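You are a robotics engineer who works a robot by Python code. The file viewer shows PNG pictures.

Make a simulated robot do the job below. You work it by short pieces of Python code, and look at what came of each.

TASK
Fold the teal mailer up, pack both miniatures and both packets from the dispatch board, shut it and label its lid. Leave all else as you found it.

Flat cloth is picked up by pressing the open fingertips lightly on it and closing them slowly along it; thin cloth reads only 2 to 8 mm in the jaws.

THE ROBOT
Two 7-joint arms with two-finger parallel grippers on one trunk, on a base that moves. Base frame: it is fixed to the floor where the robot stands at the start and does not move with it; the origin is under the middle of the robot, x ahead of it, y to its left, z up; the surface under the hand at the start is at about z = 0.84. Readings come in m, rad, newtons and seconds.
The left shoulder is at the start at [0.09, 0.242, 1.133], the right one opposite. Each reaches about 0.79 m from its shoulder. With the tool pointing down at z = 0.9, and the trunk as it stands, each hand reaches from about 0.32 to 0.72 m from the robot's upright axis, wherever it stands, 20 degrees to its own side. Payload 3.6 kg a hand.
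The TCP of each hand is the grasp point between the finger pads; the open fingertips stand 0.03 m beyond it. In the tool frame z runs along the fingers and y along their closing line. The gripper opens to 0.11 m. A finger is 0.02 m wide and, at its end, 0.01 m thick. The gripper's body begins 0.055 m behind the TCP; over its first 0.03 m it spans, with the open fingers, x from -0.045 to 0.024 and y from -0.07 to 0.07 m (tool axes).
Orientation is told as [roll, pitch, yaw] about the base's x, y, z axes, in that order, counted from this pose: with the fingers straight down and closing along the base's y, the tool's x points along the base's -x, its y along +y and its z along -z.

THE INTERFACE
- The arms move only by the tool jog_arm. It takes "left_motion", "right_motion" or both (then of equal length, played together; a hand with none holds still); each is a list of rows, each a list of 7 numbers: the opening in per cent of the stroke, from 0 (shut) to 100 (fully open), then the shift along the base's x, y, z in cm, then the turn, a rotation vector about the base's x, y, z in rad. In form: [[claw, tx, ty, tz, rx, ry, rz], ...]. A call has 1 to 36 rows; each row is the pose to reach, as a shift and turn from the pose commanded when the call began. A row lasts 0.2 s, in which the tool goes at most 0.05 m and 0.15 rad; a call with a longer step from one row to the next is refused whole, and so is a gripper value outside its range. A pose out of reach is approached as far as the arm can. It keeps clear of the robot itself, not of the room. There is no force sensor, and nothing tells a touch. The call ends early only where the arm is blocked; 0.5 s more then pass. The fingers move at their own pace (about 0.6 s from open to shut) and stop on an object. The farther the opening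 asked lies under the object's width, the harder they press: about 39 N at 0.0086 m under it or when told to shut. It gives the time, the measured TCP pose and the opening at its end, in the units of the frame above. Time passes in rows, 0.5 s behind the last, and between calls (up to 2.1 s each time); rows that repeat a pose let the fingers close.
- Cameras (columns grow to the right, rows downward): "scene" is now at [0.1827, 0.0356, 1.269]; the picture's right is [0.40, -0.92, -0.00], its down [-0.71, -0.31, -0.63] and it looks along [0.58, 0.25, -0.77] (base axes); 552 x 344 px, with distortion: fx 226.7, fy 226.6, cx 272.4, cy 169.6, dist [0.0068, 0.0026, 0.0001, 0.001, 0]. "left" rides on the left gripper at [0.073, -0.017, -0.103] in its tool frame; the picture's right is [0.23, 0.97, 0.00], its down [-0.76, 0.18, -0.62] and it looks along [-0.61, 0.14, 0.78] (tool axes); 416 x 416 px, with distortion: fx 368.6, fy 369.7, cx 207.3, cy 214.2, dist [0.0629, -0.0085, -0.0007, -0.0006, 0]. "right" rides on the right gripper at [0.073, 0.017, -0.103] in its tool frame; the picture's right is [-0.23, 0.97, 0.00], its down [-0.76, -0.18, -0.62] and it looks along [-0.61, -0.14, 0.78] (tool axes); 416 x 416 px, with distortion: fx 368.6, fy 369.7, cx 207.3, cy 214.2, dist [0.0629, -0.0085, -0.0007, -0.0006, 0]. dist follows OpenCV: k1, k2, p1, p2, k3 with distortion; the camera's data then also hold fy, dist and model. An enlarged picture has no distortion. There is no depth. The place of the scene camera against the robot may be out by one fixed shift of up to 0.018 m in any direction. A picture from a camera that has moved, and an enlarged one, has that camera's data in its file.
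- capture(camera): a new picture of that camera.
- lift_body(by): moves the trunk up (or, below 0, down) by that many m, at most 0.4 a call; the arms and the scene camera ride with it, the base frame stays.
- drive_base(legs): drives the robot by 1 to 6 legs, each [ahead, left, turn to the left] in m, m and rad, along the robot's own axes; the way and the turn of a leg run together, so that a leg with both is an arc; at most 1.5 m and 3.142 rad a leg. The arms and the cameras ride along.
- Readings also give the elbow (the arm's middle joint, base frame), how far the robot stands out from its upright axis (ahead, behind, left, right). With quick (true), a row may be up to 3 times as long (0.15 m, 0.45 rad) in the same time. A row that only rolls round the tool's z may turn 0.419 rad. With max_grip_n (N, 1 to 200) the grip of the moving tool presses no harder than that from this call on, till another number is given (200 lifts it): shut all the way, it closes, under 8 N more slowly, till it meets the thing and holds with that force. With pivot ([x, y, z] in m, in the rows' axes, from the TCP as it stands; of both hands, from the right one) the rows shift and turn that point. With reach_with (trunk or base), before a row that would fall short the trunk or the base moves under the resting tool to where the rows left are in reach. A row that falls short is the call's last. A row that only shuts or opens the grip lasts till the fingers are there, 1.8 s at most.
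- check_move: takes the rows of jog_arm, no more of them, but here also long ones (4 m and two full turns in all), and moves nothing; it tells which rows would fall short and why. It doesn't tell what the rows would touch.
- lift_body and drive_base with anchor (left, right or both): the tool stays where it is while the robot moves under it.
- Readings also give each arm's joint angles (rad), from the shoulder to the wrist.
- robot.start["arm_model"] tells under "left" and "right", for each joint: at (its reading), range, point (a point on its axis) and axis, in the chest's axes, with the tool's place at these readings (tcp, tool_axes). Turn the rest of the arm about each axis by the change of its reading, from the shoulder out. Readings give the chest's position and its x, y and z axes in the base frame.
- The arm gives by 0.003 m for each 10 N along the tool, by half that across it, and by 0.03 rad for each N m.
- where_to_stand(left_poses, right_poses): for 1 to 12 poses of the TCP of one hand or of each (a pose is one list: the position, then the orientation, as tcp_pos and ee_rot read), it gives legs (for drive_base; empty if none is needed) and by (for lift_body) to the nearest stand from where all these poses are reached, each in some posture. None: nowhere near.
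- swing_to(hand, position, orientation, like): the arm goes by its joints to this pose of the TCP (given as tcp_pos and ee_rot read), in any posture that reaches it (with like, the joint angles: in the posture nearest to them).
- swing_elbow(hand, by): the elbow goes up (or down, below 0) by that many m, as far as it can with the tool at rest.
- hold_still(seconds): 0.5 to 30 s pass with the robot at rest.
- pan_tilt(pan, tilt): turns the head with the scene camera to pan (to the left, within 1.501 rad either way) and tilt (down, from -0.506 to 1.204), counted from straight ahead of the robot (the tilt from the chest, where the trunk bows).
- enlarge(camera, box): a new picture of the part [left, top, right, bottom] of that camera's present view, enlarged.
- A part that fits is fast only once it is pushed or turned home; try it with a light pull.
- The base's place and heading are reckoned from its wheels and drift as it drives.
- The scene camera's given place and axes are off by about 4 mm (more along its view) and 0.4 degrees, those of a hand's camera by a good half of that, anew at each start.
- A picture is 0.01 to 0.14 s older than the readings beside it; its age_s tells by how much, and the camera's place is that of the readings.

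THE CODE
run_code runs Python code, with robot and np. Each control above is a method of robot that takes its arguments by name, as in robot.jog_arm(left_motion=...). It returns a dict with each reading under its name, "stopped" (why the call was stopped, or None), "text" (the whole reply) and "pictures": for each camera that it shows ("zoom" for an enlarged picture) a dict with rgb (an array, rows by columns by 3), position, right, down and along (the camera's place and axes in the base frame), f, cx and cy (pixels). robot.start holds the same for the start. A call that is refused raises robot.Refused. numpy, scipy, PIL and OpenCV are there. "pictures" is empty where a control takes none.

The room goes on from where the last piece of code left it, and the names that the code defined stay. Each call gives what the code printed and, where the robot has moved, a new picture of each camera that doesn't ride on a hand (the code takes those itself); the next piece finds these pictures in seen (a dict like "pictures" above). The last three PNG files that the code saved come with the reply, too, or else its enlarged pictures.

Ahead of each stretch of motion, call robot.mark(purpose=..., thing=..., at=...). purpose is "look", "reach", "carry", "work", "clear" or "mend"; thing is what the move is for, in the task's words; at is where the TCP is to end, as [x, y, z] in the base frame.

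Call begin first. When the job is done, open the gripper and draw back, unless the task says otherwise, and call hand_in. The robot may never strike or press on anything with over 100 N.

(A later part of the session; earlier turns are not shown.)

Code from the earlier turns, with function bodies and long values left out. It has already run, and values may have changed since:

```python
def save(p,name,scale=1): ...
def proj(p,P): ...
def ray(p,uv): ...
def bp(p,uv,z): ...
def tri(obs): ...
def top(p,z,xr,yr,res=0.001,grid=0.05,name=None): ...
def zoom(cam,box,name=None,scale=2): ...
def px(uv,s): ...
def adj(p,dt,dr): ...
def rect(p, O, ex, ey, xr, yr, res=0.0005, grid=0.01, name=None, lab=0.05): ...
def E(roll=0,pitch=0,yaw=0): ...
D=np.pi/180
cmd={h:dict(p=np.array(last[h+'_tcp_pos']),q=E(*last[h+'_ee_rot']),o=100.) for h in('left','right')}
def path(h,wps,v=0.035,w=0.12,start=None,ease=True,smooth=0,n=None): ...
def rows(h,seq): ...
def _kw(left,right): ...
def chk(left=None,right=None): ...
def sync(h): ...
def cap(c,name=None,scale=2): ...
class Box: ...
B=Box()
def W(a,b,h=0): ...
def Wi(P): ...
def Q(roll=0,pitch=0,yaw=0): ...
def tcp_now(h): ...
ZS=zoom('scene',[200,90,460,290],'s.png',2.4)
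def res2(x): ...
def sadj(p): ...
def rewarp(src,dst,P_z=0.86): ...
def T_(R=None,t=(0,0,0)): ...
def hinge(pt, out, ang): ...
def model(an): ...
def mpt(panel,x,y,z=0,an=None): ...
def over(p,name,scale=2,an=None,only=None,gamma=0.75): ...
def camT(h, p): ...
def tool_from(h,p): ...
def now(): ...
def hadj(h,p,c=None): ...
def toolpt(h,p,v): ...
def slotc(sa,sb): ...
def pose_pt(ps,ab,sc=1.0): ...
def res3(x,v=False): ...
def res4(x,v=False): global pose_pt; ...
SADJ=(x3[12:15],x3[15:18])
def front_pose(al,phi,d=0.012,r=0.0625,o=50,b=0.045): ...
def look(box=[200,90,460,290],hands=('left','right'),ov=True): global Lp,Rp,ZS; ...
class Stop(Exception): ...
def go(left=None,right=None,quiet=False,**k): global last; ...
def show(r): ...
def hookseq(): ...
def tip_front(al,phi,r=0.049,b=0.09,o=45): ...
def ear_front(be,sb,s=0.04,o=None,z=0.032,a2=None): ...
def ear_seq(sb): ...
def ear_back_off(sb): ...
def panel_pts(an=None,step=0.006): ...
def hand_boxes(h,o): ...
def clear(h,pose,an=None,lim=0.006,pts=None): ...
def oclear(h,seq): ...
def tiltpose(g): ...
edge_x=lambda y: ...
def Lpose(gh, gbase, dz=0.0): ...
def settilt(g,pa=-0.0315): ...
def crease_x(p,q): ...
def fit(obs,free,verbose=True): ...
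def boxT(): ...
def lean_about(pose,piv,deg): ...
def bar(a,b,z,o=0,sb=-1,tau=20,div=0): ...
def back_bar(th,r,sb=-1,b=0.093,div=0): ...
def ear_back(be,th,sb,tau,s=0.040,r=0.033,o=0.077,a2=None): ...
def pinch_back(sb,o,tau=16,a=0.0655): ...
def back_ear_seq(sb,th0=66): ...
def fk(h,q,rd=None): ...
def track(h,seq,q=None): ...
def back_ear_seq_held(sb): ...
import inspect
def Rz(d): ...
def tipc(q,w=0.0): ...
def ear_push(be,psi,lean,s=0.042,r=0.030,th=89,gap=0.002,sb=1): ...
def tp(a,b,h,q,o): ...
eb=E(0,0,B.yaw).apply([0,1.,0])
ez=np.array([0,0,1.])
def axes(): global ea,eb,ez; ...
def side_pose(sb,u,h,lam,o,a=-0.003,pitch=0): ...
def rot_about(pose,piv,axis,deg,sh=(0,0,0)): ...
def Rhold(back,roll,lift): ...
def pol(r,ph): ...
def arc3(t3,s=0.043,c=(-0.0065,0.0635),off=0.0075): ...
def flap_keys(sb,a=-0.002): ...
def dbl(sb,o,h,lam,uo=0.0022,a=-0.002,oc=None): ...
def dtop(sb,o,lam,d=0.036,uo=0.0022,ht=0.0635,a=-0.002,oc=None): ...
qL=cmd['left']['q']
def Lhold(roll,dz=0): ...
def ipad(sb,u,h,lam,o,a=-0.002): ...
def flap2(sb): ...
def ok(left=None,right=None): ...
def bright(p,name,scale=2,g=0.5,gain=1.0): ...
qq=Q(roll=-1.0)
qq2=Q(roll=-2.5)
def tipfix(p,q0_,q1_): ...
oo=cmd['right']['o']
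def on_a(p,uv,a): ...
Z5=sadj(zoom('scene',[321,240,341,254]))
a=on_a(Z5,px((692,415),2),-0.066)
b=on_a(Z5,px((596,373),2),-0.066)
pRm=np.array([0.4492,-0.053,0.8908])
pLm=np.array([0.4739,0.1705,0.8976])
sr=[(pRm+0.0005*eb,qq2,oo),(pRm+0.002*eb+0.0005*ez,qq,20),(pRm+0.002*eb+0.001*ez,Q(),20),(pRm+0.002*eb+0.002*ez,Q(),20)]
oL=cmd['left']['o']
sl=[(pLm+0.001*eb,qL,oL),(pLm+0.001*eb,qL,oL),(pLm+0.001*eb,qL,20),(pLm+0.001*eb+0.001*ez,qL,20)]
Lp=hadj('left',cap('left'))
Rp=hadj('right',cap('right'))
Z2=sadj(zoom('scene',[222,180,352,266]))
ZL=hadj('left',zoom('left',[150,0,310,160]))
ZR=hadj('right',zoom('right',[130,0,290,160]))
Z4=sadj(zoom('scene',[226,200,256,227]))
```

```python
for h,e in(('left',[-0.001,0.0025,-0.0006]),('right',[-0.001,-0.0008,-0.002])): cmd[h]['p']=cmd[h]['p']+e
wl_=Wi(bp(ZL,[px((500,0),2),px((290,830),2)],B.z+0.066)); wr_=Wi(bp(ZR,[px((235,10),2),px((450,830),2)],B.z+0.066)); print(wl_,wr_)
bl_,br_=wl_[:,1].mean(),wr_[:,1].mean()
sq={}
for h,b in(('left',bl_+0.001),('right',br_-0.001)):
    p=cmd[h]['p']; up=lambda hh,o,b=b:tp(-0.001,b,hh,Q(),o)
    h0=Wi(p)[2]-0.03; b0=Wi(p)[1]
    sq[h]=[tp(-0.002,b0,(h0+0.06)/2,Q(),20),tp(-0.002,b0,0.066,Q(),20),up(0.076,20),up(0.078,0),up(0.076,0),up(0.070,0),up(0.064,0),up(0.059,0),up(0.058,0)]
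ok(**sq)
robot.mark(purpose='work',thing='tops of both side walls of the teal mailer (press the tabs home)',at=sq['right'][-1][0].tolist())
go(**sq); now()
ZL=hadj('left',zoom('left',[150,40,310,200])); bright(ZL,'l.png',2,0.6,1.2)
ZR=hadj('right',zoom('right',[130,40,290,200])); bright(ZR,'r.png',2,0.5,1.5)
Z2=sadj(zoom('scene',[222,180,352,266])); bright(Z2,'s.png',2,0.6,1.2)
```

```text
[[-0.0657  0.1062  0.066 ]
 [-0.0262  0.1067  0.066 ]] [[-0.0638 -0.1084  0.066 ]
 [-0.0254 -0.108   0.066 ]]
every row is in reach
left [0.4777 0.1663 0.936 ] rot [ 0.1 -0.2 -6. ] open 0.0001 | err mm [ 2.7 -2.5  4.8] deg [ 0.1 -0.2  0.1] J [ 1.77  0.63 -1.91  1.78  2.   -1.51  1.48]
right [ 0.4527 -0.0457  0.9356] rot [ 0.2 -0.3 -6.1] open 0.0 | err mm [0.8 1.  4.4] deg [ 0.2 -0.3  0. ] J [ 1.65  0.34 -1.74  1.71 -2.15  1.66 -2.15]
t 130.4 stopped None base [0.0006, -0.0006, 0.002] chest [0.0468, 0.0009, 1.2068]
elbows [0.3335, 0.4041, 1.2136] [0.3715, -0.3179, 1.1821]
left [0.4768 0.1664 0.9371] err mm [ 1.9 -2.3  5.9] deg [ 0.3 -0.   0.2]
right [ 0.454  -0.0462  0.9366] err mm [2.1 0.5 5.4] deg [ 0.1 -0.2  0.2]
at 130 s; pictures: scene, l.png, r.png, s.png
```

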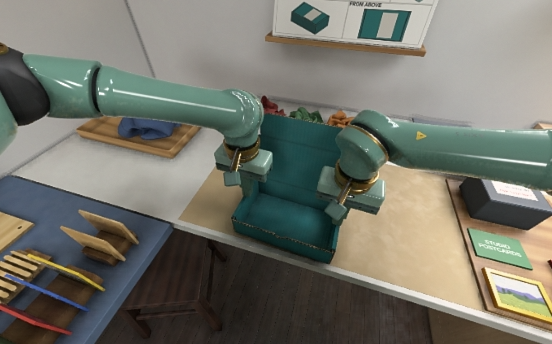

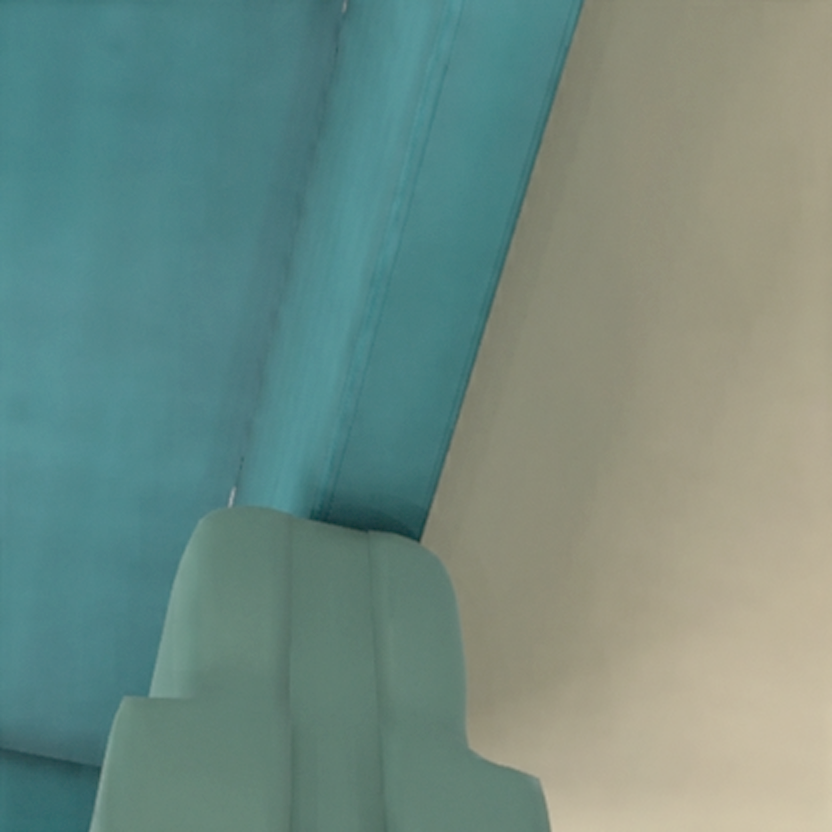

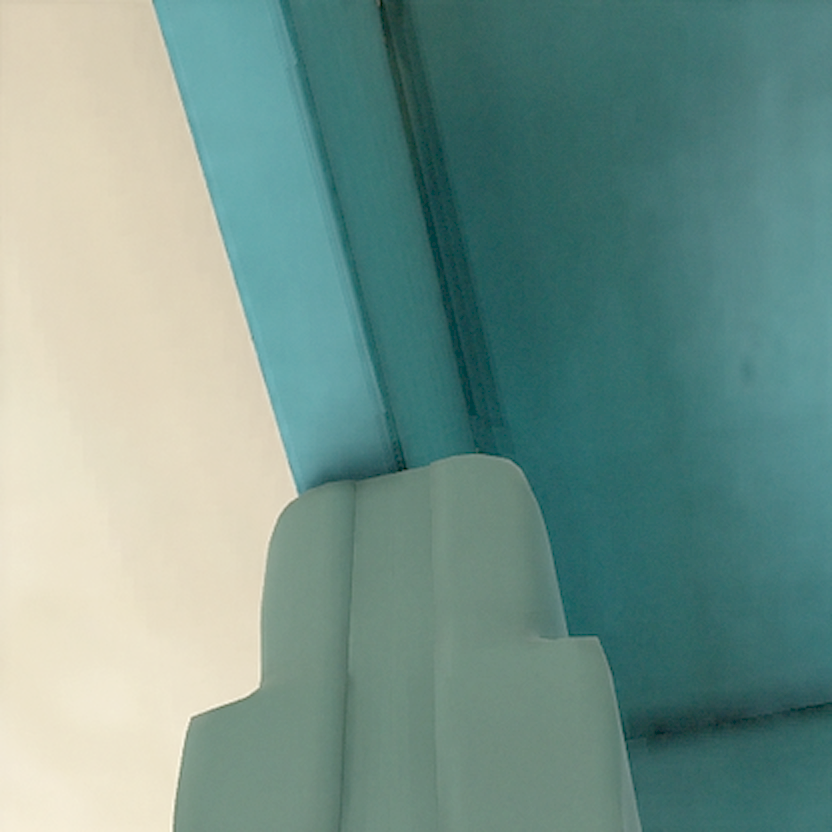

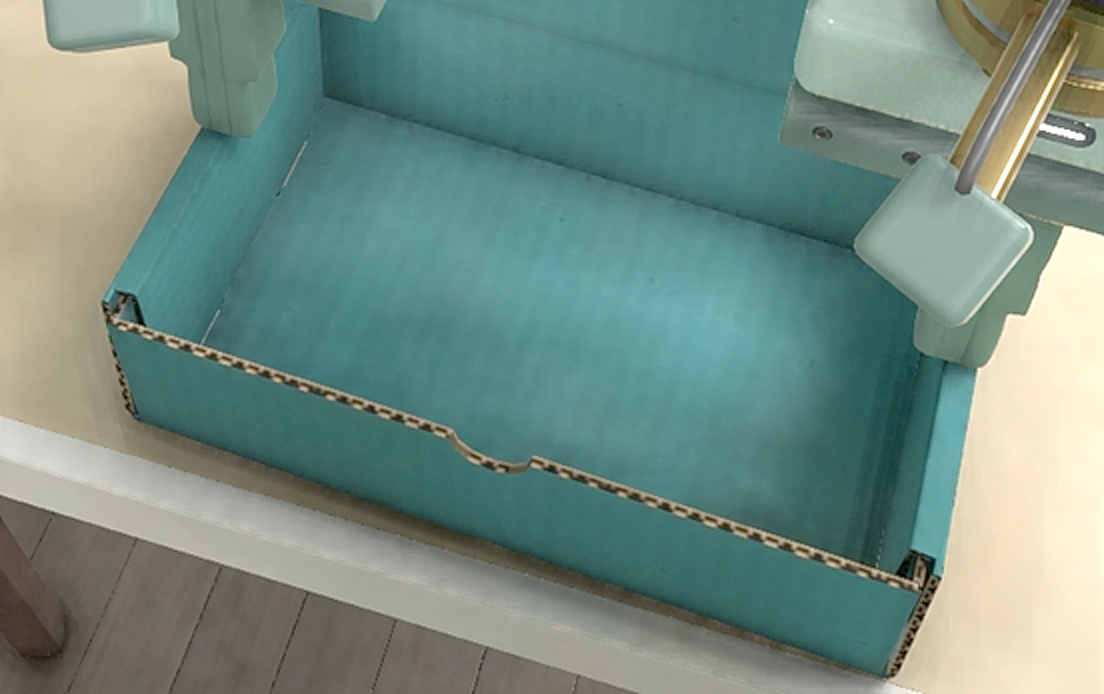

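```python
robot.mark(purpose='look',thing='miniatures and packets on the dispatch board',at=cmd['right']['p'].tolist())
last=robot.pan_tilt(pan=-0.55,tilt=0.80)
S=cap('scene'); save(S,'s.png',2); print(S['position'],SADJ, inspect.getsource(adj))
```

```text
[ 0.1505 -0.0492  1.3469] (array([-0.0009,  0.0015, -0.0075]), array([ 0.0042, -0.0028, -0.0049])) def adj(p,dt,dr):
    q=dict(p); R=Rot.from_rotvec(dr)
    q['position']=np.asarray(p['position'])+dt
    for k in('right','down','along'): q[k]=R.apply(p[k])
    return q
at 132 s; pictures: scene, s.png
```

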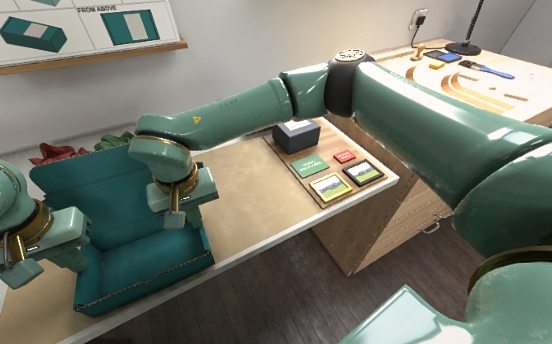

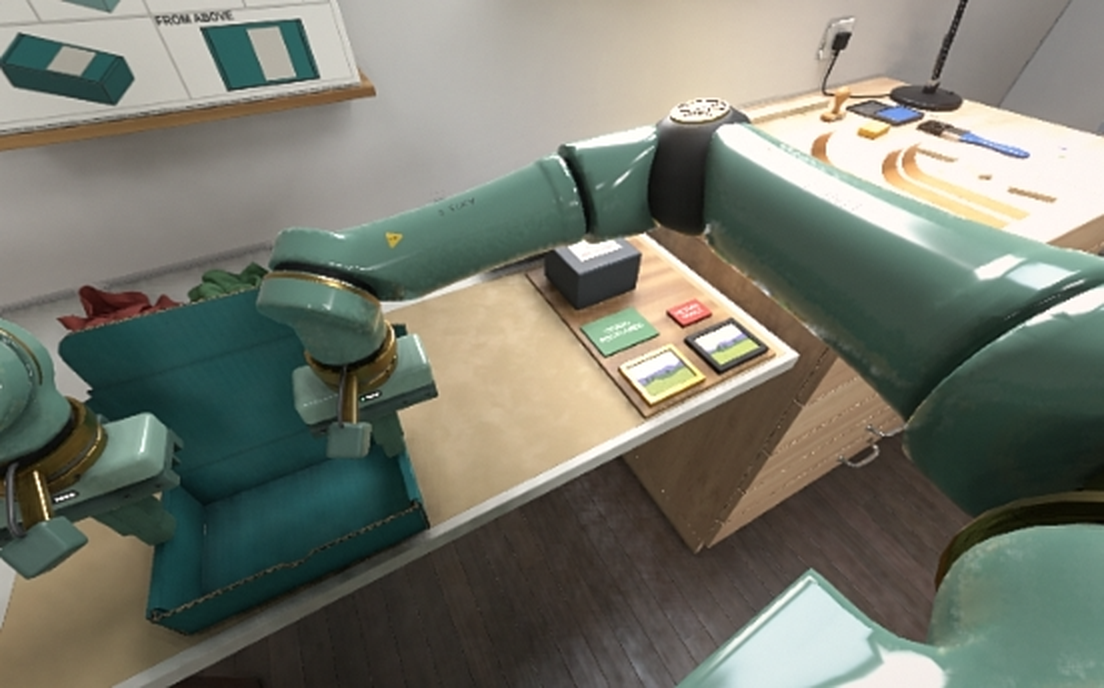

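```python
M0=np.stack([ZS['right'],ZS['down'],ZS['along']],1)
Mold=None
# camera axes at pan 0.25 (unzoomed) for converting the rotation correction
def cam_axes(pan,tilt_total):
    al=np.array([np.cos(pan)*np.cos(tilt_total),np.sin(pan)*np.cos(tilt_total),-np.sin(tilt_total)]); ri=np.array([np.sin(pan),-np.cos(pan),0]); return np.stack([ri,np.cross(al,ri),al],1)
Ch=np.array(last['chest axes']).T
Mo=Ch@cam_axes(0.248,0.799); print(np.round(Ch@cam_axes(-0.55,0.8),3),np.round(np.stack([S['right'],S['down'],S['along']],1),3))
SADJ0=SADJ; drc=Mo.T@SADJ0[1]
def set_sadj():
    global SADJ
    S=cap('scene'); M=np.stack([S['right'],S['down'],S['along']],1); SADJ=(SADJ0[0],M@drc)
set_sadj()
B.c=np.array([0.4635,0.0605]); B.an.update(f=85,b=87,lid=-1.5); axes()
ZB=sadj(zoom('scene',[40,130,240,330])); over(ZB,'l.png',2)
ZI=sadj(zoom('scene',[275,135,405,216])); save(ZI,'s.png',2.4)
top(ZI,0.858,(0.34,0.60),(-0.61,-0.32),res=0.0003,name='r.png');
```

```text
[[-0.518 -0.698  0.495]
 [-0.853  0.375 -0.364]
 [ 0.068 -0.611 -0.789]] [[-0.523 -0.611  0.594]
 [-0.853  0.375 -0.364]
 [-0.    -0.697 -0.717]]
at 132 s; pictures: l.png, s.png, r.png
```

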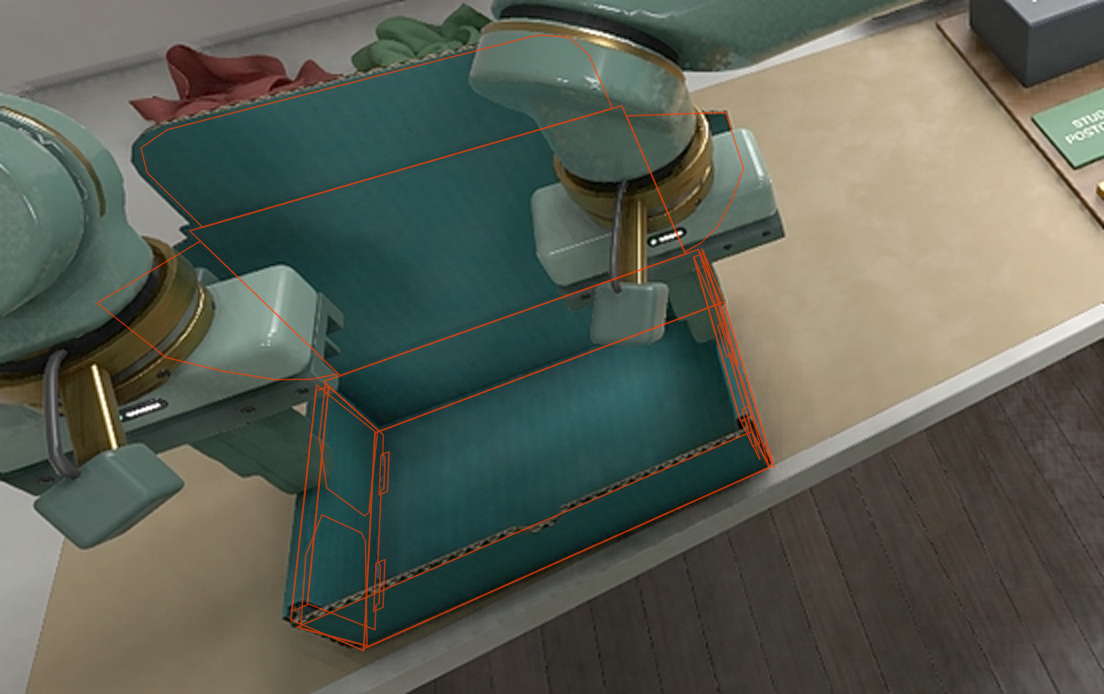

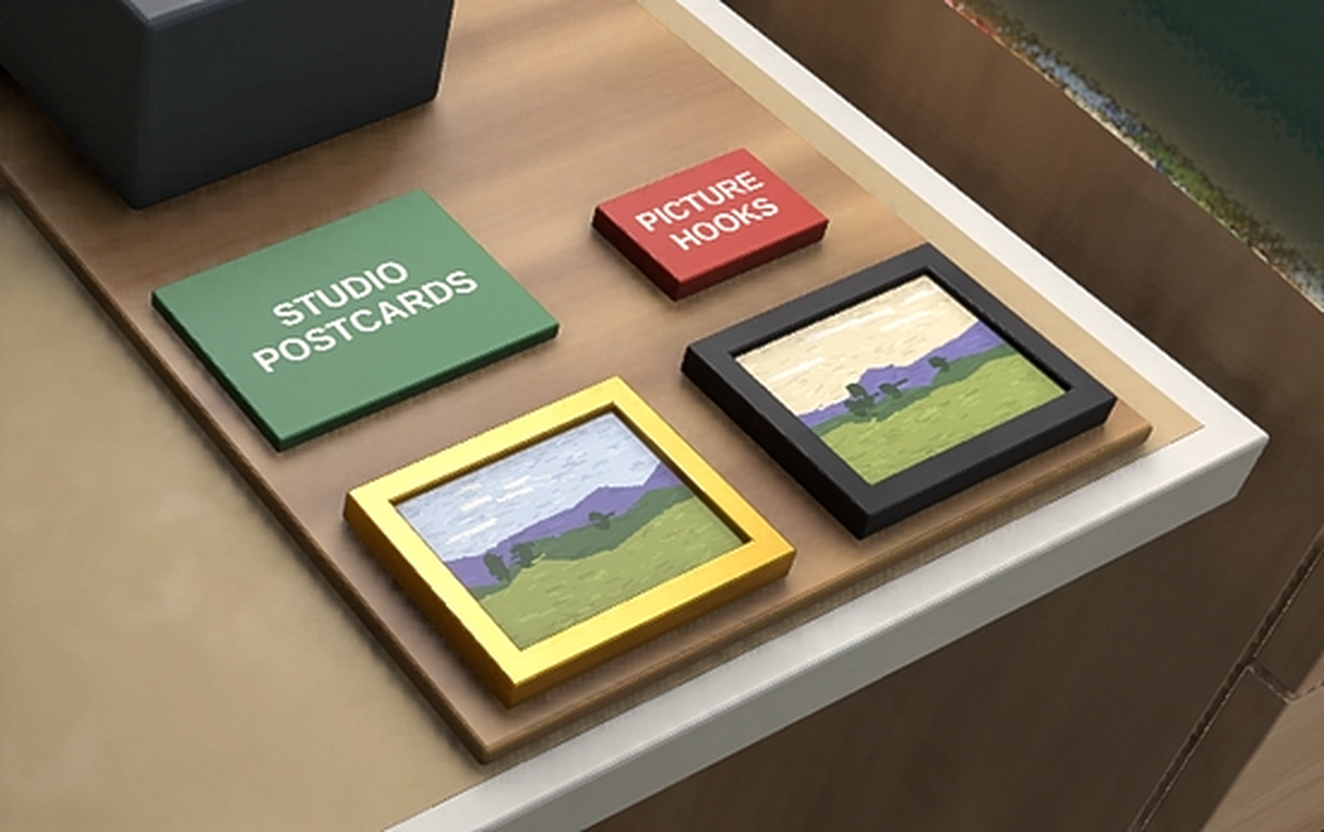

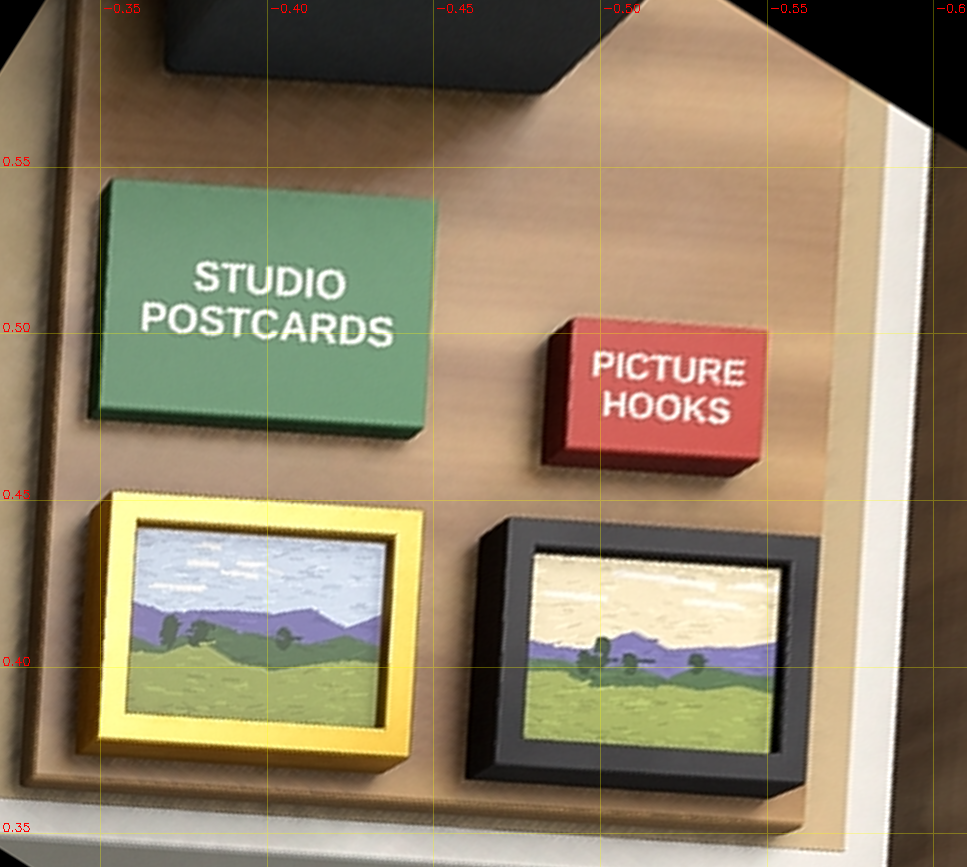

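```python
def vert(p,uvt,uvb,zb,s=2.4):
    Pb=bp(p,[px(uvb,s)],zb)[0]; zs=np.linspace(0,0.1,1001); e=np.linalg.norm(proj(p,Pb+zs[:,None]*ez)-px(uvt,s),axis=1); return zs[e.argmin()],e.min()
tb=vert(ZI,(484,749),(483,765),0.8415); print('board',tb); zb=0.8415+tb[0]
IT={}
for nm,t_,b_,cs in(('gold',(516,683),(513,708),[(346,494),(617,376),(796,550),(516,683)]),('black',(866,514),(863,538),[(687,346),(927,242),(1118,399),(866,514)]),('green',(281,438),(280,450),[(152,290),(417,188),(559,325),(281,438)]),('red',(679,281),(676,300),[(595,208),(745,149),(830,220),(679,281)])):
    th,e=vert(ZI,t_,b_,zb); P=bp(ZI,[px(c,2.4) for c in cs],zb+th); c=P.mean(0)
    dl=(P[0]-P[1]+P[3]-P[2])/2; ds=(P[0]-P[3]+P[1]-P[2])/2
    IT[nm]=dict(c=c,L=np.linalg.norm(dl),S=np.linalg.norm(ds),th=th,yaw=np.arctan2(-dl[0],dl[1])/D,yaw2=np.arctan2(ds[1],ds[0])/D); print(nm,IT[nm])
print(bp(ZI,[px((137,208),2.4),px((435,98),2.4)],zb), vert(ZI,(150,25),(137,208),zb))
```

```text
board (np.float64(0.0068000000000000005), np.float64(1.2539535592230122))
gold {'c': array([ 0.4124, -0.3974,  0.8587]), 'L': np.float64(0.09338367445489307), 'S': np.float64(0.07351316461872916), 'th': np.float64(0.010400000000000001), 'yaw': np.float64(-3.648017370580719), 'yaw2': np.float64(-2.701578301276883)}
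black {'c': array([ 0.4055, -0.5173,  0.8574]), 'L': np.float64(0.09354732059019084), 'S': np.float64(0.07400902783383083), 'th': np.float64(0.0091), 'yaw': np.float64(-4.09803183911418), 'yaw2': np.float64(-3.4366451057708804)}
green {'c': array([ 0.5128, -0.4034,  0.8534]), 'L': np.float64(0.09753735439537214), 'S': np.float64(0.06959261955095665), 'th': np.float64(0.0051), 'yaw': np.float64(-3.9807184655317442), 'yaw2': np.float64(-2.894239312697296)}
red {'c': array([ 0.4845, -0.5215,  0.856 ]), 'L': np.float64(0.05935971868665663), 'S': np.float64(0.03819268333678356), 'th': np.float64(0.0077), 'yaw': np.float64(-4.261842755224948), 'yaw2': np.float64(-2.384538569936473)}
[[ 0.588  -0.3771  0.8483]
 [ 0.5805 -0.4919  0.8483]] (np.float64(0.0722), np.float64(0.8028933589972322))
at 132 s; pictures: none, as the robot has not moved
```

```python
Sa=sadj(cap('scene'))
print('desk foot',bp(Sa,[px((700,552),2),px((625,460),2),px((905,412),2)],0.0))
for z in(0.75,0.85,0.95): print(z,np.round(bp(Sa,[px((893,80),2),px((735,112),2),px((1100,134),2),px((1100,215),2),px((1030,250),2)],z),2).tolist())
print('table corner',bp(Sa,[px((799,354),2)],0.8415))
def V(x,y,ztip,yaw,o): return (np.array([x,y,ztip+0.03]),E(0,0,yaw*D),o)
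seq=[tp(-0.001,-0.11,0.075,Q(),0),V(0.43,-0.2,0.93,-4,80),V(0.4124,-0.3974,0.90,-3.5,100),V(0.4124,-0.3974,0.85,-3.5,100),V(0.4055,-0.5173,0.90,-3.5,100),V(0.4055,-0.5173,0.85,-3.5,100),V(0.5128,-0.4034,0.85,-3.5,100),V(0.4845,-0.5215,0.85,-3.5,100),tp(0,0.01,0.08,Q(),100),tp(0,0.01,0.0,Q(),100)]
for q,pts in track('right',seq): print(np.round(q,2),np.round(pts[3],3))
r=chk(right=seq)
```

```text
desk foot [[ 0.3231 -0.6613  0.    ]
 [ 0.6607 -0.6639  0.    ]
 [ 0.2894 -1.6234  0.    ]]
0.75 [[1.15, -2.3, 0.75], [1.25, -1.51, 0.75], [0.49, -2.29, 0.75], [0.29, -1.7, 0.75], [0.31, -1.4, 0.75]]
0.85 [[0.98, -1.92, 0.85], [1.06, -1.26, 0.85], [0.43, -1.91, 0.85], [0.27, -1.42, 0.85], [0.28, -1.17, 0.85]]
0.95 [[0.81, -1.54, 0.95], [0.87, -1.01, 0.95], [0.37, -1.53, 0.95], [0.24, -1.14, 0.95], [0.26, -0.94, 0.95]]
table corner [[ 0.3412 -0.6054  0.8415]]
[ 1.67  0.35 -1.74  1.73 -2.14  1.68 -2.16] [ 0.369 -0.322  1.189]
[ 1.74  0.83 -1.8   2.02 -2.13  1.65 -2.38] [ 0.298 -0.451  1.207]
[ 1.77  1.32 -1.92  1.93 -2.11  1.54 -2.91] [ 0.171 -0.536  1.201]
[ 1.65  1.27 -1.95  1.87 -2.11  1.38 -2.83] [ 0.184 -0.531  1.187]
[ 1.79  1.46 -1.93  1.67 -2.04  1.54 -3.32] [ 0.129 -0.548  1.199]
[ 1.68  1.41 -1.98  1.61 -1.97  1.35 -3.25] [ 0.144 -0.544  1.191]
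[ 1.65  0.99 -1.94  1.42 -1.93  1.37 -3.04] [ 0.26  -0.486  1.183]
[ 1.64  1.15 -1.95  1.25 -1.83  1.36 -3.38] [ 0.218 -0.514  1.184]
[ 1.69 -0.04 -1.75  1.32 -2.04  1.67 -2.18] [ 0.377 -0.201  1.194]
[ 1.53 -0.07 -1.82  1.22 -2.11  1.54 -2.16] [ 0.37  -0.191  1.144]
right hand would fall short: row 5, 6, 7, 8, 9, 10 (row 5: joint 3, 7 at its end (1 is at the shoulder); short by 0.062 m and 0.0 rad; another posture of the arm reaches the last pose; with reach_with the robot looks for a place from which the rows are in reach)
at 132 s; pictures: scene
```

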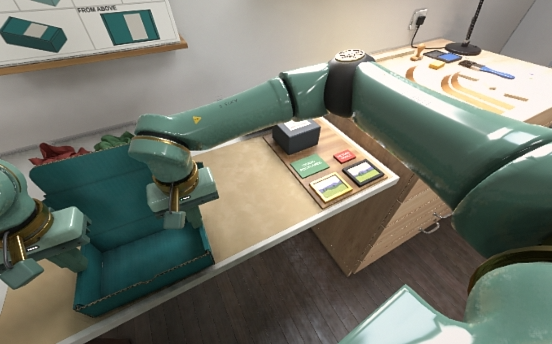

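```python
def safe(h,seq,lim=0.004,an=None,skip=0):
    bad={}
    for i,p in enumerate(seq[skip:]):
        c=clear(h,p,an,lim=lim)
        if c: bad[i+skip]=c
    return bad
g=IT['gold']['c']
sr=path('right',[tp(-0.002,-0.112,0.082,Q(),0),V(0.425,-0.22,0.94,-48,50),V(g[0],g[1]+0.01,0.915,-92,80),V(g[0],g[1],0.892,-93.5,80)],v=0.04,w=0.135,smooth=0.5)
sl=path('left',[tp(-0.002,0.112,0.082,Q(),0),tp(-0.006,0.18,0.12,Q(yaw=-25),10),tp(0.0,0.245,0.19,Q(yaw=-90),30)],v=0.04,w=0.135,smooth=0.5,n=len(sr))
print(len(sr),safe('right',sr,skip=1),safe('left',sl,skip=1),oclear('right',sr),oclear('left',sl))
print(np.round(track('left',sl)[-1][1][3],3),np.round(track('left',sl)[-1][0],2)); ok(left=sl,right=sr)
robot.mark(purpose='reach',thing='gold miniature',at=[g[0],g[1],0.880])
go(left=sl,right=sr); now()
Rp=hadj('right',cap('right')); save(Rp,'r.png',2); ZB=sadj(zoom('scene',[40,130,240,330])); over(ZB,'l.png',2)
```

```text
14 {} {} {'dispenser': 0.105, 'stand': 0.355, 'tray': 0.449, 'zmin': 0.892} {'dispenser': 0.48, 'stand': 0.153, 'tray': 0.203, 'zmin': 0.916}
[0.264 0.484 1.233] [ 1.85  0.97 -1.62  1.75  2.33 -2.   -0.24]
every row is in reach
left [0.4903 0.3015 1.0633] rot [  0.1  -0.1 -96.1] open 0.0323 | err mm [ 0.7 -2.6  0.1] deg [-0.1 -0.1  0. ] J [ 1.84  0.98 -1.6   1.75  2.33 -2.01 -0.23]
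right [ 0.4134 -0.3976  0.9201] rot [  0.3   0.2 -93. ] open 0.0882 | err mm [ 1.  -0.2 -1.9] deg [ 0.2 -0.4  0.5] J [ 1.5   1.33 -1.64  1.94 -2.18  1.59 -1.37]
t 135.1 stopped None base [0.0005, -0.0006, 0.002] chest [0.049, 0.0002, 1.2061]
elbows [0.2647, 0.4804, 1.2294] [0.1686, -0.5374, 1.1833]
left [0.4917 0.3011 1.0626] err mm [ 2.1 -3.  -0.6] deg [ 0.  -0.2  0.2]
right [ 0.4129 -0.3963  0.9217] err mm [ 0.4  1.1 -0.3] deg [ 0.3 -0.1  0.4]
at 135 s; pictures: scene, r.png, l.png
```

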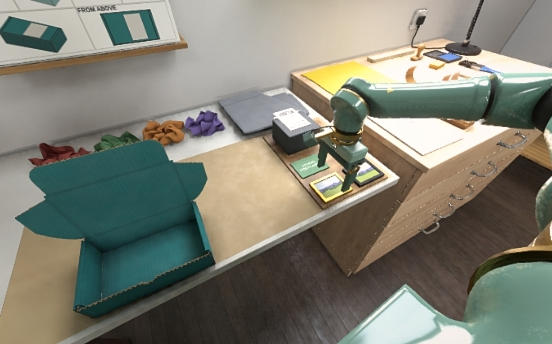

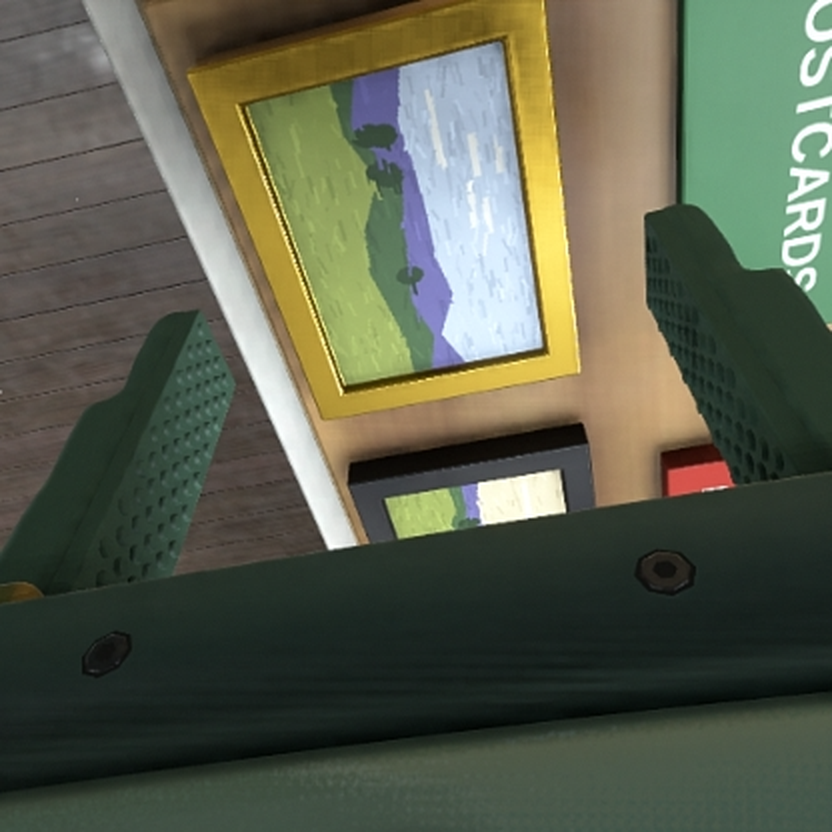

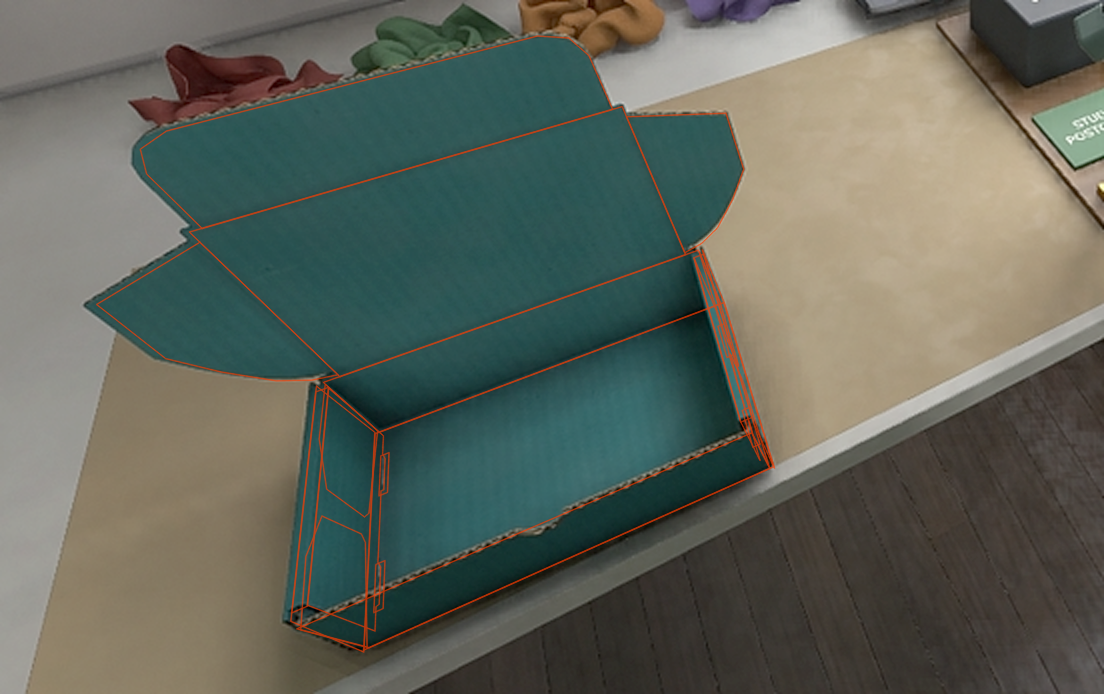

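```python
for nm,a,b in(('g nl',(516,683),(188,73)),('g nr',(796,550),(322,418)),('g fr',(617,376),(580,374)),('b nl',(866,514),(349,484)),('b fl',(687,346),(591,446)),('r nl',(679,281),(663,470))):
    X,res=tri([(ZI,px(a,2.4)),(Rp,px(b,2))]); print(nm,np.round(X,4),res,'hand@z',np.round(bp(Rp,[px(b,2)],0.8583)[0],4),'scene@z',np.round(bp(ZI,[px(a,2.4)],0.8583)[0],4))
print('green near edge',np.round(bp(Rp,[px((685,10),2),px((681,195),2)],0.8534),4))
```

```text
g nl [ 0.3772 -0.3484  0.8615] [array([ 1.3, -0.2]), array([ 0.2, -2.2])] hand@z [ 0.3756 -0.3496  0.8583] scene@z [ 0.379  -0.3496  0.8583]
g nr [ 0.3712 -0.4395  0.8619] [array([ 0.1, -0.1]), array([-0. , -0.3])] hand@z [ 0.3698 -0.4421  0.8583] scene@z [ 0.3728 -0.4423  0.8583]
g fr [ 0.4431 -0.4426  0.8641] [array([ 0.9, -0.7]), array([-0.1, -1.5])] hand@z [ 0.4434 -0.4477  0.8583] scene@z [ 0.4465 -0.4463  0.8583]
b nl [ 0.3702 -0.4649  0.8621] [array([ 0.4, -0.4]), array([-0.1, -0.7])] hand@z [ 0.3687 -0.4687  0.8583] scene@z [ 0.3719 -0.4677  0.8583]
b fl [ 0.4424 -0.4692  0.8628] [array([ 0.8, -0.9]), array([-0.3, -1.5])] hand@z [ 0.4427 -0.4743  0.8583] scene@z [ 0.4448 -0.4719  0.8583]
r nl [ 0.4608 -0.4817  0.8666] [array([-0.1,  0.1]), array([ 0., -0.])] hand@z [ 0.4622 -0.4897  0.8583] scene@z [ 0.4662 -0.4893  0.8583]
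green near edge [[ 0.4767 -0.3684  0.8534]
 [ 0.4739 -0.407   0.8534]]
at 135 s; pictures: none, as the robot has not moved
```

```python
cmd['right']['p']=cmd['right']['p']+[0.0007,0.0005,-0.001]; cmd['right']['q']=E(0.25*D,-0.25*D,0.45*D)*cmd['right']['q']
cmd['left']['p']=cmd['left']['p']+[0.0014,-0.0028,-0.0002]
def pick(x,y,zt,yaw,o0,o1,name,f=20):
    s=path('right',[V(x,y,zt+0.018,yaw,o0),V(x,y,zt,yaw,o0)],v=0.02)+[V(x,y,zt,yaw,o1)]
    robot.mark(purpose='reach',thing=name,at=s[-1][0].tolist())
    return go(right=s,max_grip_n=f)
def carry_seq(hrel,a=0.006,b=0.005):
    p,q,o=cmd['right']['p'],cmd['right']['q'],cmd['right']['o']; yw=q.as_euler('xyz',degrees=True)[2]
    wp=[(p+[0,0.002,0.03],q,o),V(0.435,-0.24 if p[1]<-0.45 else -0.22,0.935,-52,o),tp(a-0.003,-0.06,0.092,Q(yaw=-4),o),tp(a,b,0.085,Q(),o),tp(a,b,hrel+0.02,Q(),o)]
    return path('right',wp,v=0.04,w=0.135,smooth=0.5)+[tp(a,b,hrel+0.01,Q(),o),tp(a,b,hrel+0.003,Q(),o),tp(a,b,hrel,Q(),o)]
r=pick(0.4105,-0.397,0.8525,-93.7,80,55,'gold miniature'); now()
Rp=hadj('right',cap('right')); save(Rp,'r.png',2)
assert 0.066<r['right_opening']<0.078
sr=carry_seq(0.0035); print(len(sr),safe('right',sr,0.002)); ok(right=sr)
robot.mark(purpose='carry',thing='gold miniature',at=sr[-1][0].tolist())
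go(right=sr); now()
Rp=hadj('right',cap('right')); over(Rp,'l.png'); ZB=sadj(zoom('scene',[40,130,240,330])); over(ZB,'s.png',2)
```

```text
left [0.4908 0.3015 1.0638] rot [  0.1  -0.1 -96.1] open 0.0323 | err mm [-0.2  0.2  0.8] deg [-0.1 -0.1  0. ] J [ 1.84  0.97 -1.6   1.75  2.33 -2.01 -0.23]
right [ 0.4089 -0.3965  0.8847] rot [ -0.2  -0.3 -94.1] open 0.0747 | err mm [-1.6  0.5  2.2] deg [-0.3  0.2 -0.4] J [ 1.42  1.3  -1.66  1.9  -2.2   1.5  -1.3 ]
t 137.0 stopped None base [0.0005, -0.0006, 0.002] chest [0.0488, 0.0003, 1.2061]
elbows [0.266, 0.4818, 1.2317] [0.1722, -0.5347, 1.1705]
left [0.4919 0.3015 1.0627] err mm [ 0.9  0.2 -0.3] deg [ 0.1 -0.1  0.2]
right [ 0.4096 -0.3941  0.8848] err mm [-0.9  2.9  2.3] deg [-0.2  0.3 -0.6]
20 {}
every row is in reach
left [0.4908 0.3014 1.063 ] rot [  0.1  -0.2 -96. ] open 0.0323 | err mm [-0.2  0.1  0. ] deg [-0.2 -0.1  0.1] J [ 1.89  0.97 -1.65  1.75  2.34 -1.99 -0.24]
right [0.4709 0.0633 0.8798] rot [-0.3 -0.3 -6.4] open 0.0743 | err mm [ 0.9 -1.5  3.1] deg [-0.3 -0.3 -0.2] J [ 1.52 -0.04 -1.76  1.25 -2.17  1.6  -2.18]
t 141.5 stopped None base [0.0005, -0.0006, 0.002] chest [0.0486, 0.0012, 1.2033]
elbows [0.2651, 0.4845, 1.2339] [0.3731, -0.1979, 1.1388]
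left [0.4925 0.3022 1.0631] err mm [1.6 0.9 0.1] deg [ 0.1 -0.1  0.3]
right [0.4695 0.064  0.8795] err mm [-0.5 -0.9  2.8] deg [-0.2 -0.1 -0.3]
at 141 s; pictures: scene, r.png, l.png, s.png
```

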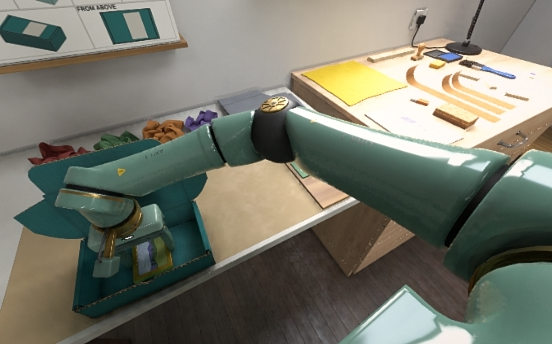

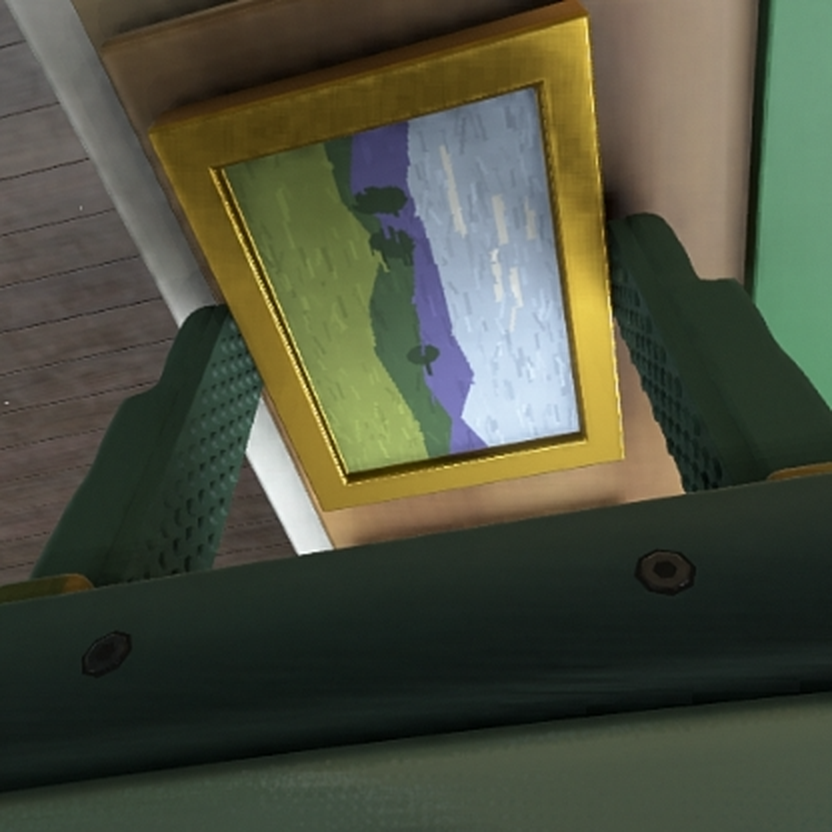

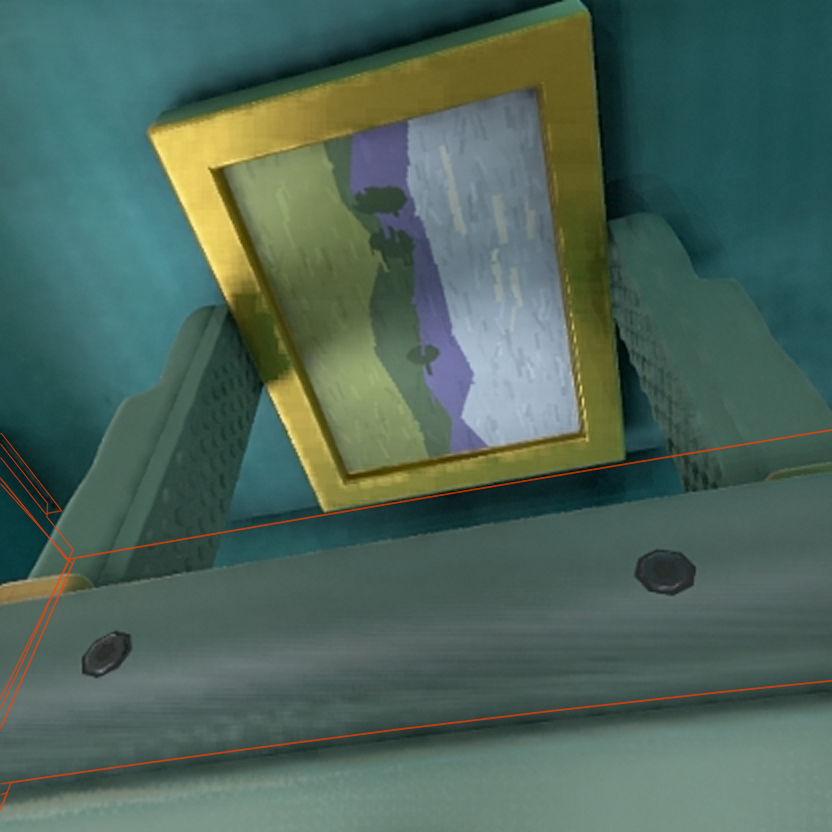

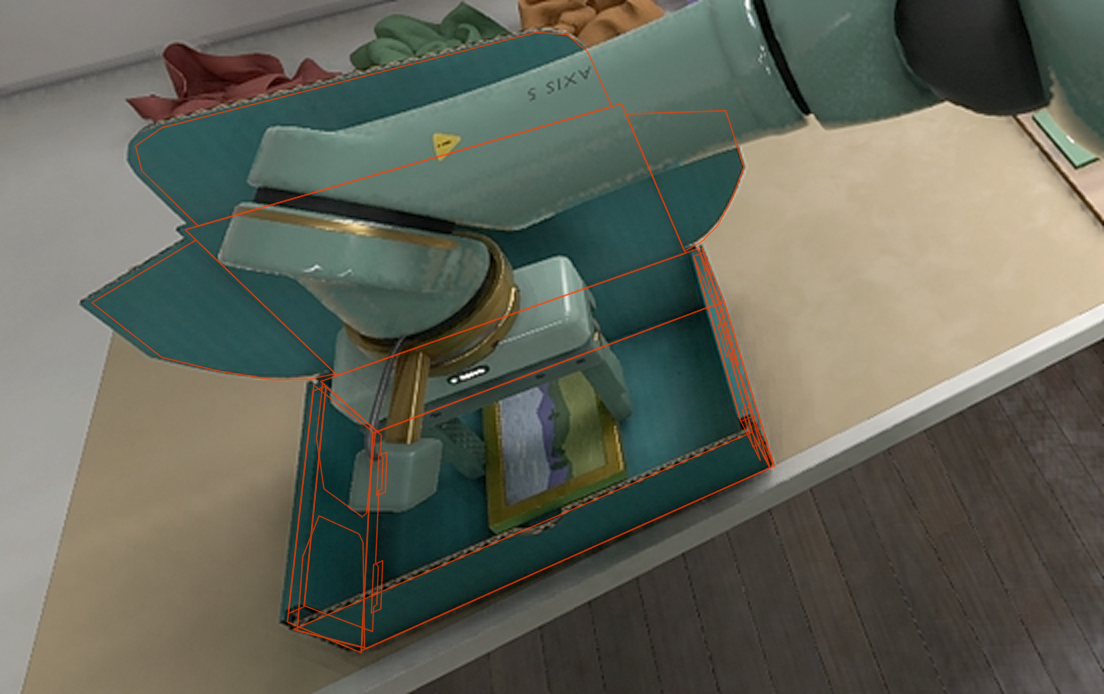

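```python
cmd['right']['p']=cmd['right']['p']+[-0.0005,0,0.0025]
def fetch_seq(x,y,zt,yaw,orel,o0,o1,stop=None):
    p,q=cmd['right']['p'],cmd['right']['q']; a,b,_=Wi(p)
    s0=(p,q,orel)
    wp=[tp(a,b,0.07,Q(),orel),tp(a-0.006,b-0.05,0.088,Q(yaw=-5),orel),V(0.435,-0.25,0.93,-60,o0),V(x,y+0.012,zt+0.045,yaw+2,o0),V(x,y,zt+(stop or 0.02),yaw,o0)]
    s=[s0]+path('right',wp,start=s0,v=0.042,w=0.135,smooth=0.5)
    if stop is None: s+=[V(x,y,zt+0.008,yaw,o0),V(x,y,zt+0.002,yaw,o0),V(x,y,zt,yaw,o0),V(x,y,zt,yaw,o1)]
    return s
sr=fetch_seq(0.4035,-0.5177,0.8525,-94,80,80,55); print(len(sr),safe('right',sr,0.002),oclear('right',sr)); ok(right=sr)
robot.mark(purpose='reach',thing='black miniature',at=sr[-1][0].tolist())
r=go(right=sr); now()
Rp=hadj('right',cap('right')); save(Rp,'r.png',2); ZB=sadj(zoom('scene',[40,130,240,330])); over(ZB,'s.png',2)
```

```text
23 {} {'dispenser': 0.098, 'stand': 0.249, 'tray': 0.322, 'zmin': 0.849}
every row is in reach
left [0.4906 0.3014 1.0632] rot [  0.1  -0.1 -96.1] open 0.0323 | err mm [-0.4  0.1  0.2] deg [-0.1 -0.1  0. ] J [ 1.88  0.97 -1.65  1.75  2.33 -1.98 -0.24]
right [ 0.404  -0.5167  0.8812] rot [ -0.2  -0.5 -94.5] open 0.0743 | err mm [ 0.5  1.  -1.3] deg [-0.4  0.3 -0.5] J [ 1.43  1.43 -1.68  1.63 -2.05  1.42 -1.68]
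t 147.5 stopped None base [0.0005, -0.0006, 0.002] chest [0.0475, 0.0005, 1.2045]
elbows [0.2638, 0.4835, 1.2338] [0.136, -0.5466, 1.1768]
left [0.4924 0.3022 1.0633] err mm [1.4 0.9 0.3] deg [ 0.2 -0.1  0.3]
right [ 0.4042 -0.5159  0.8828] err mm [0.7 1.8 0.3] deg [-0.4  0.2 -0.4]
at 148 s; pictures: scene, r.png, s.png
```

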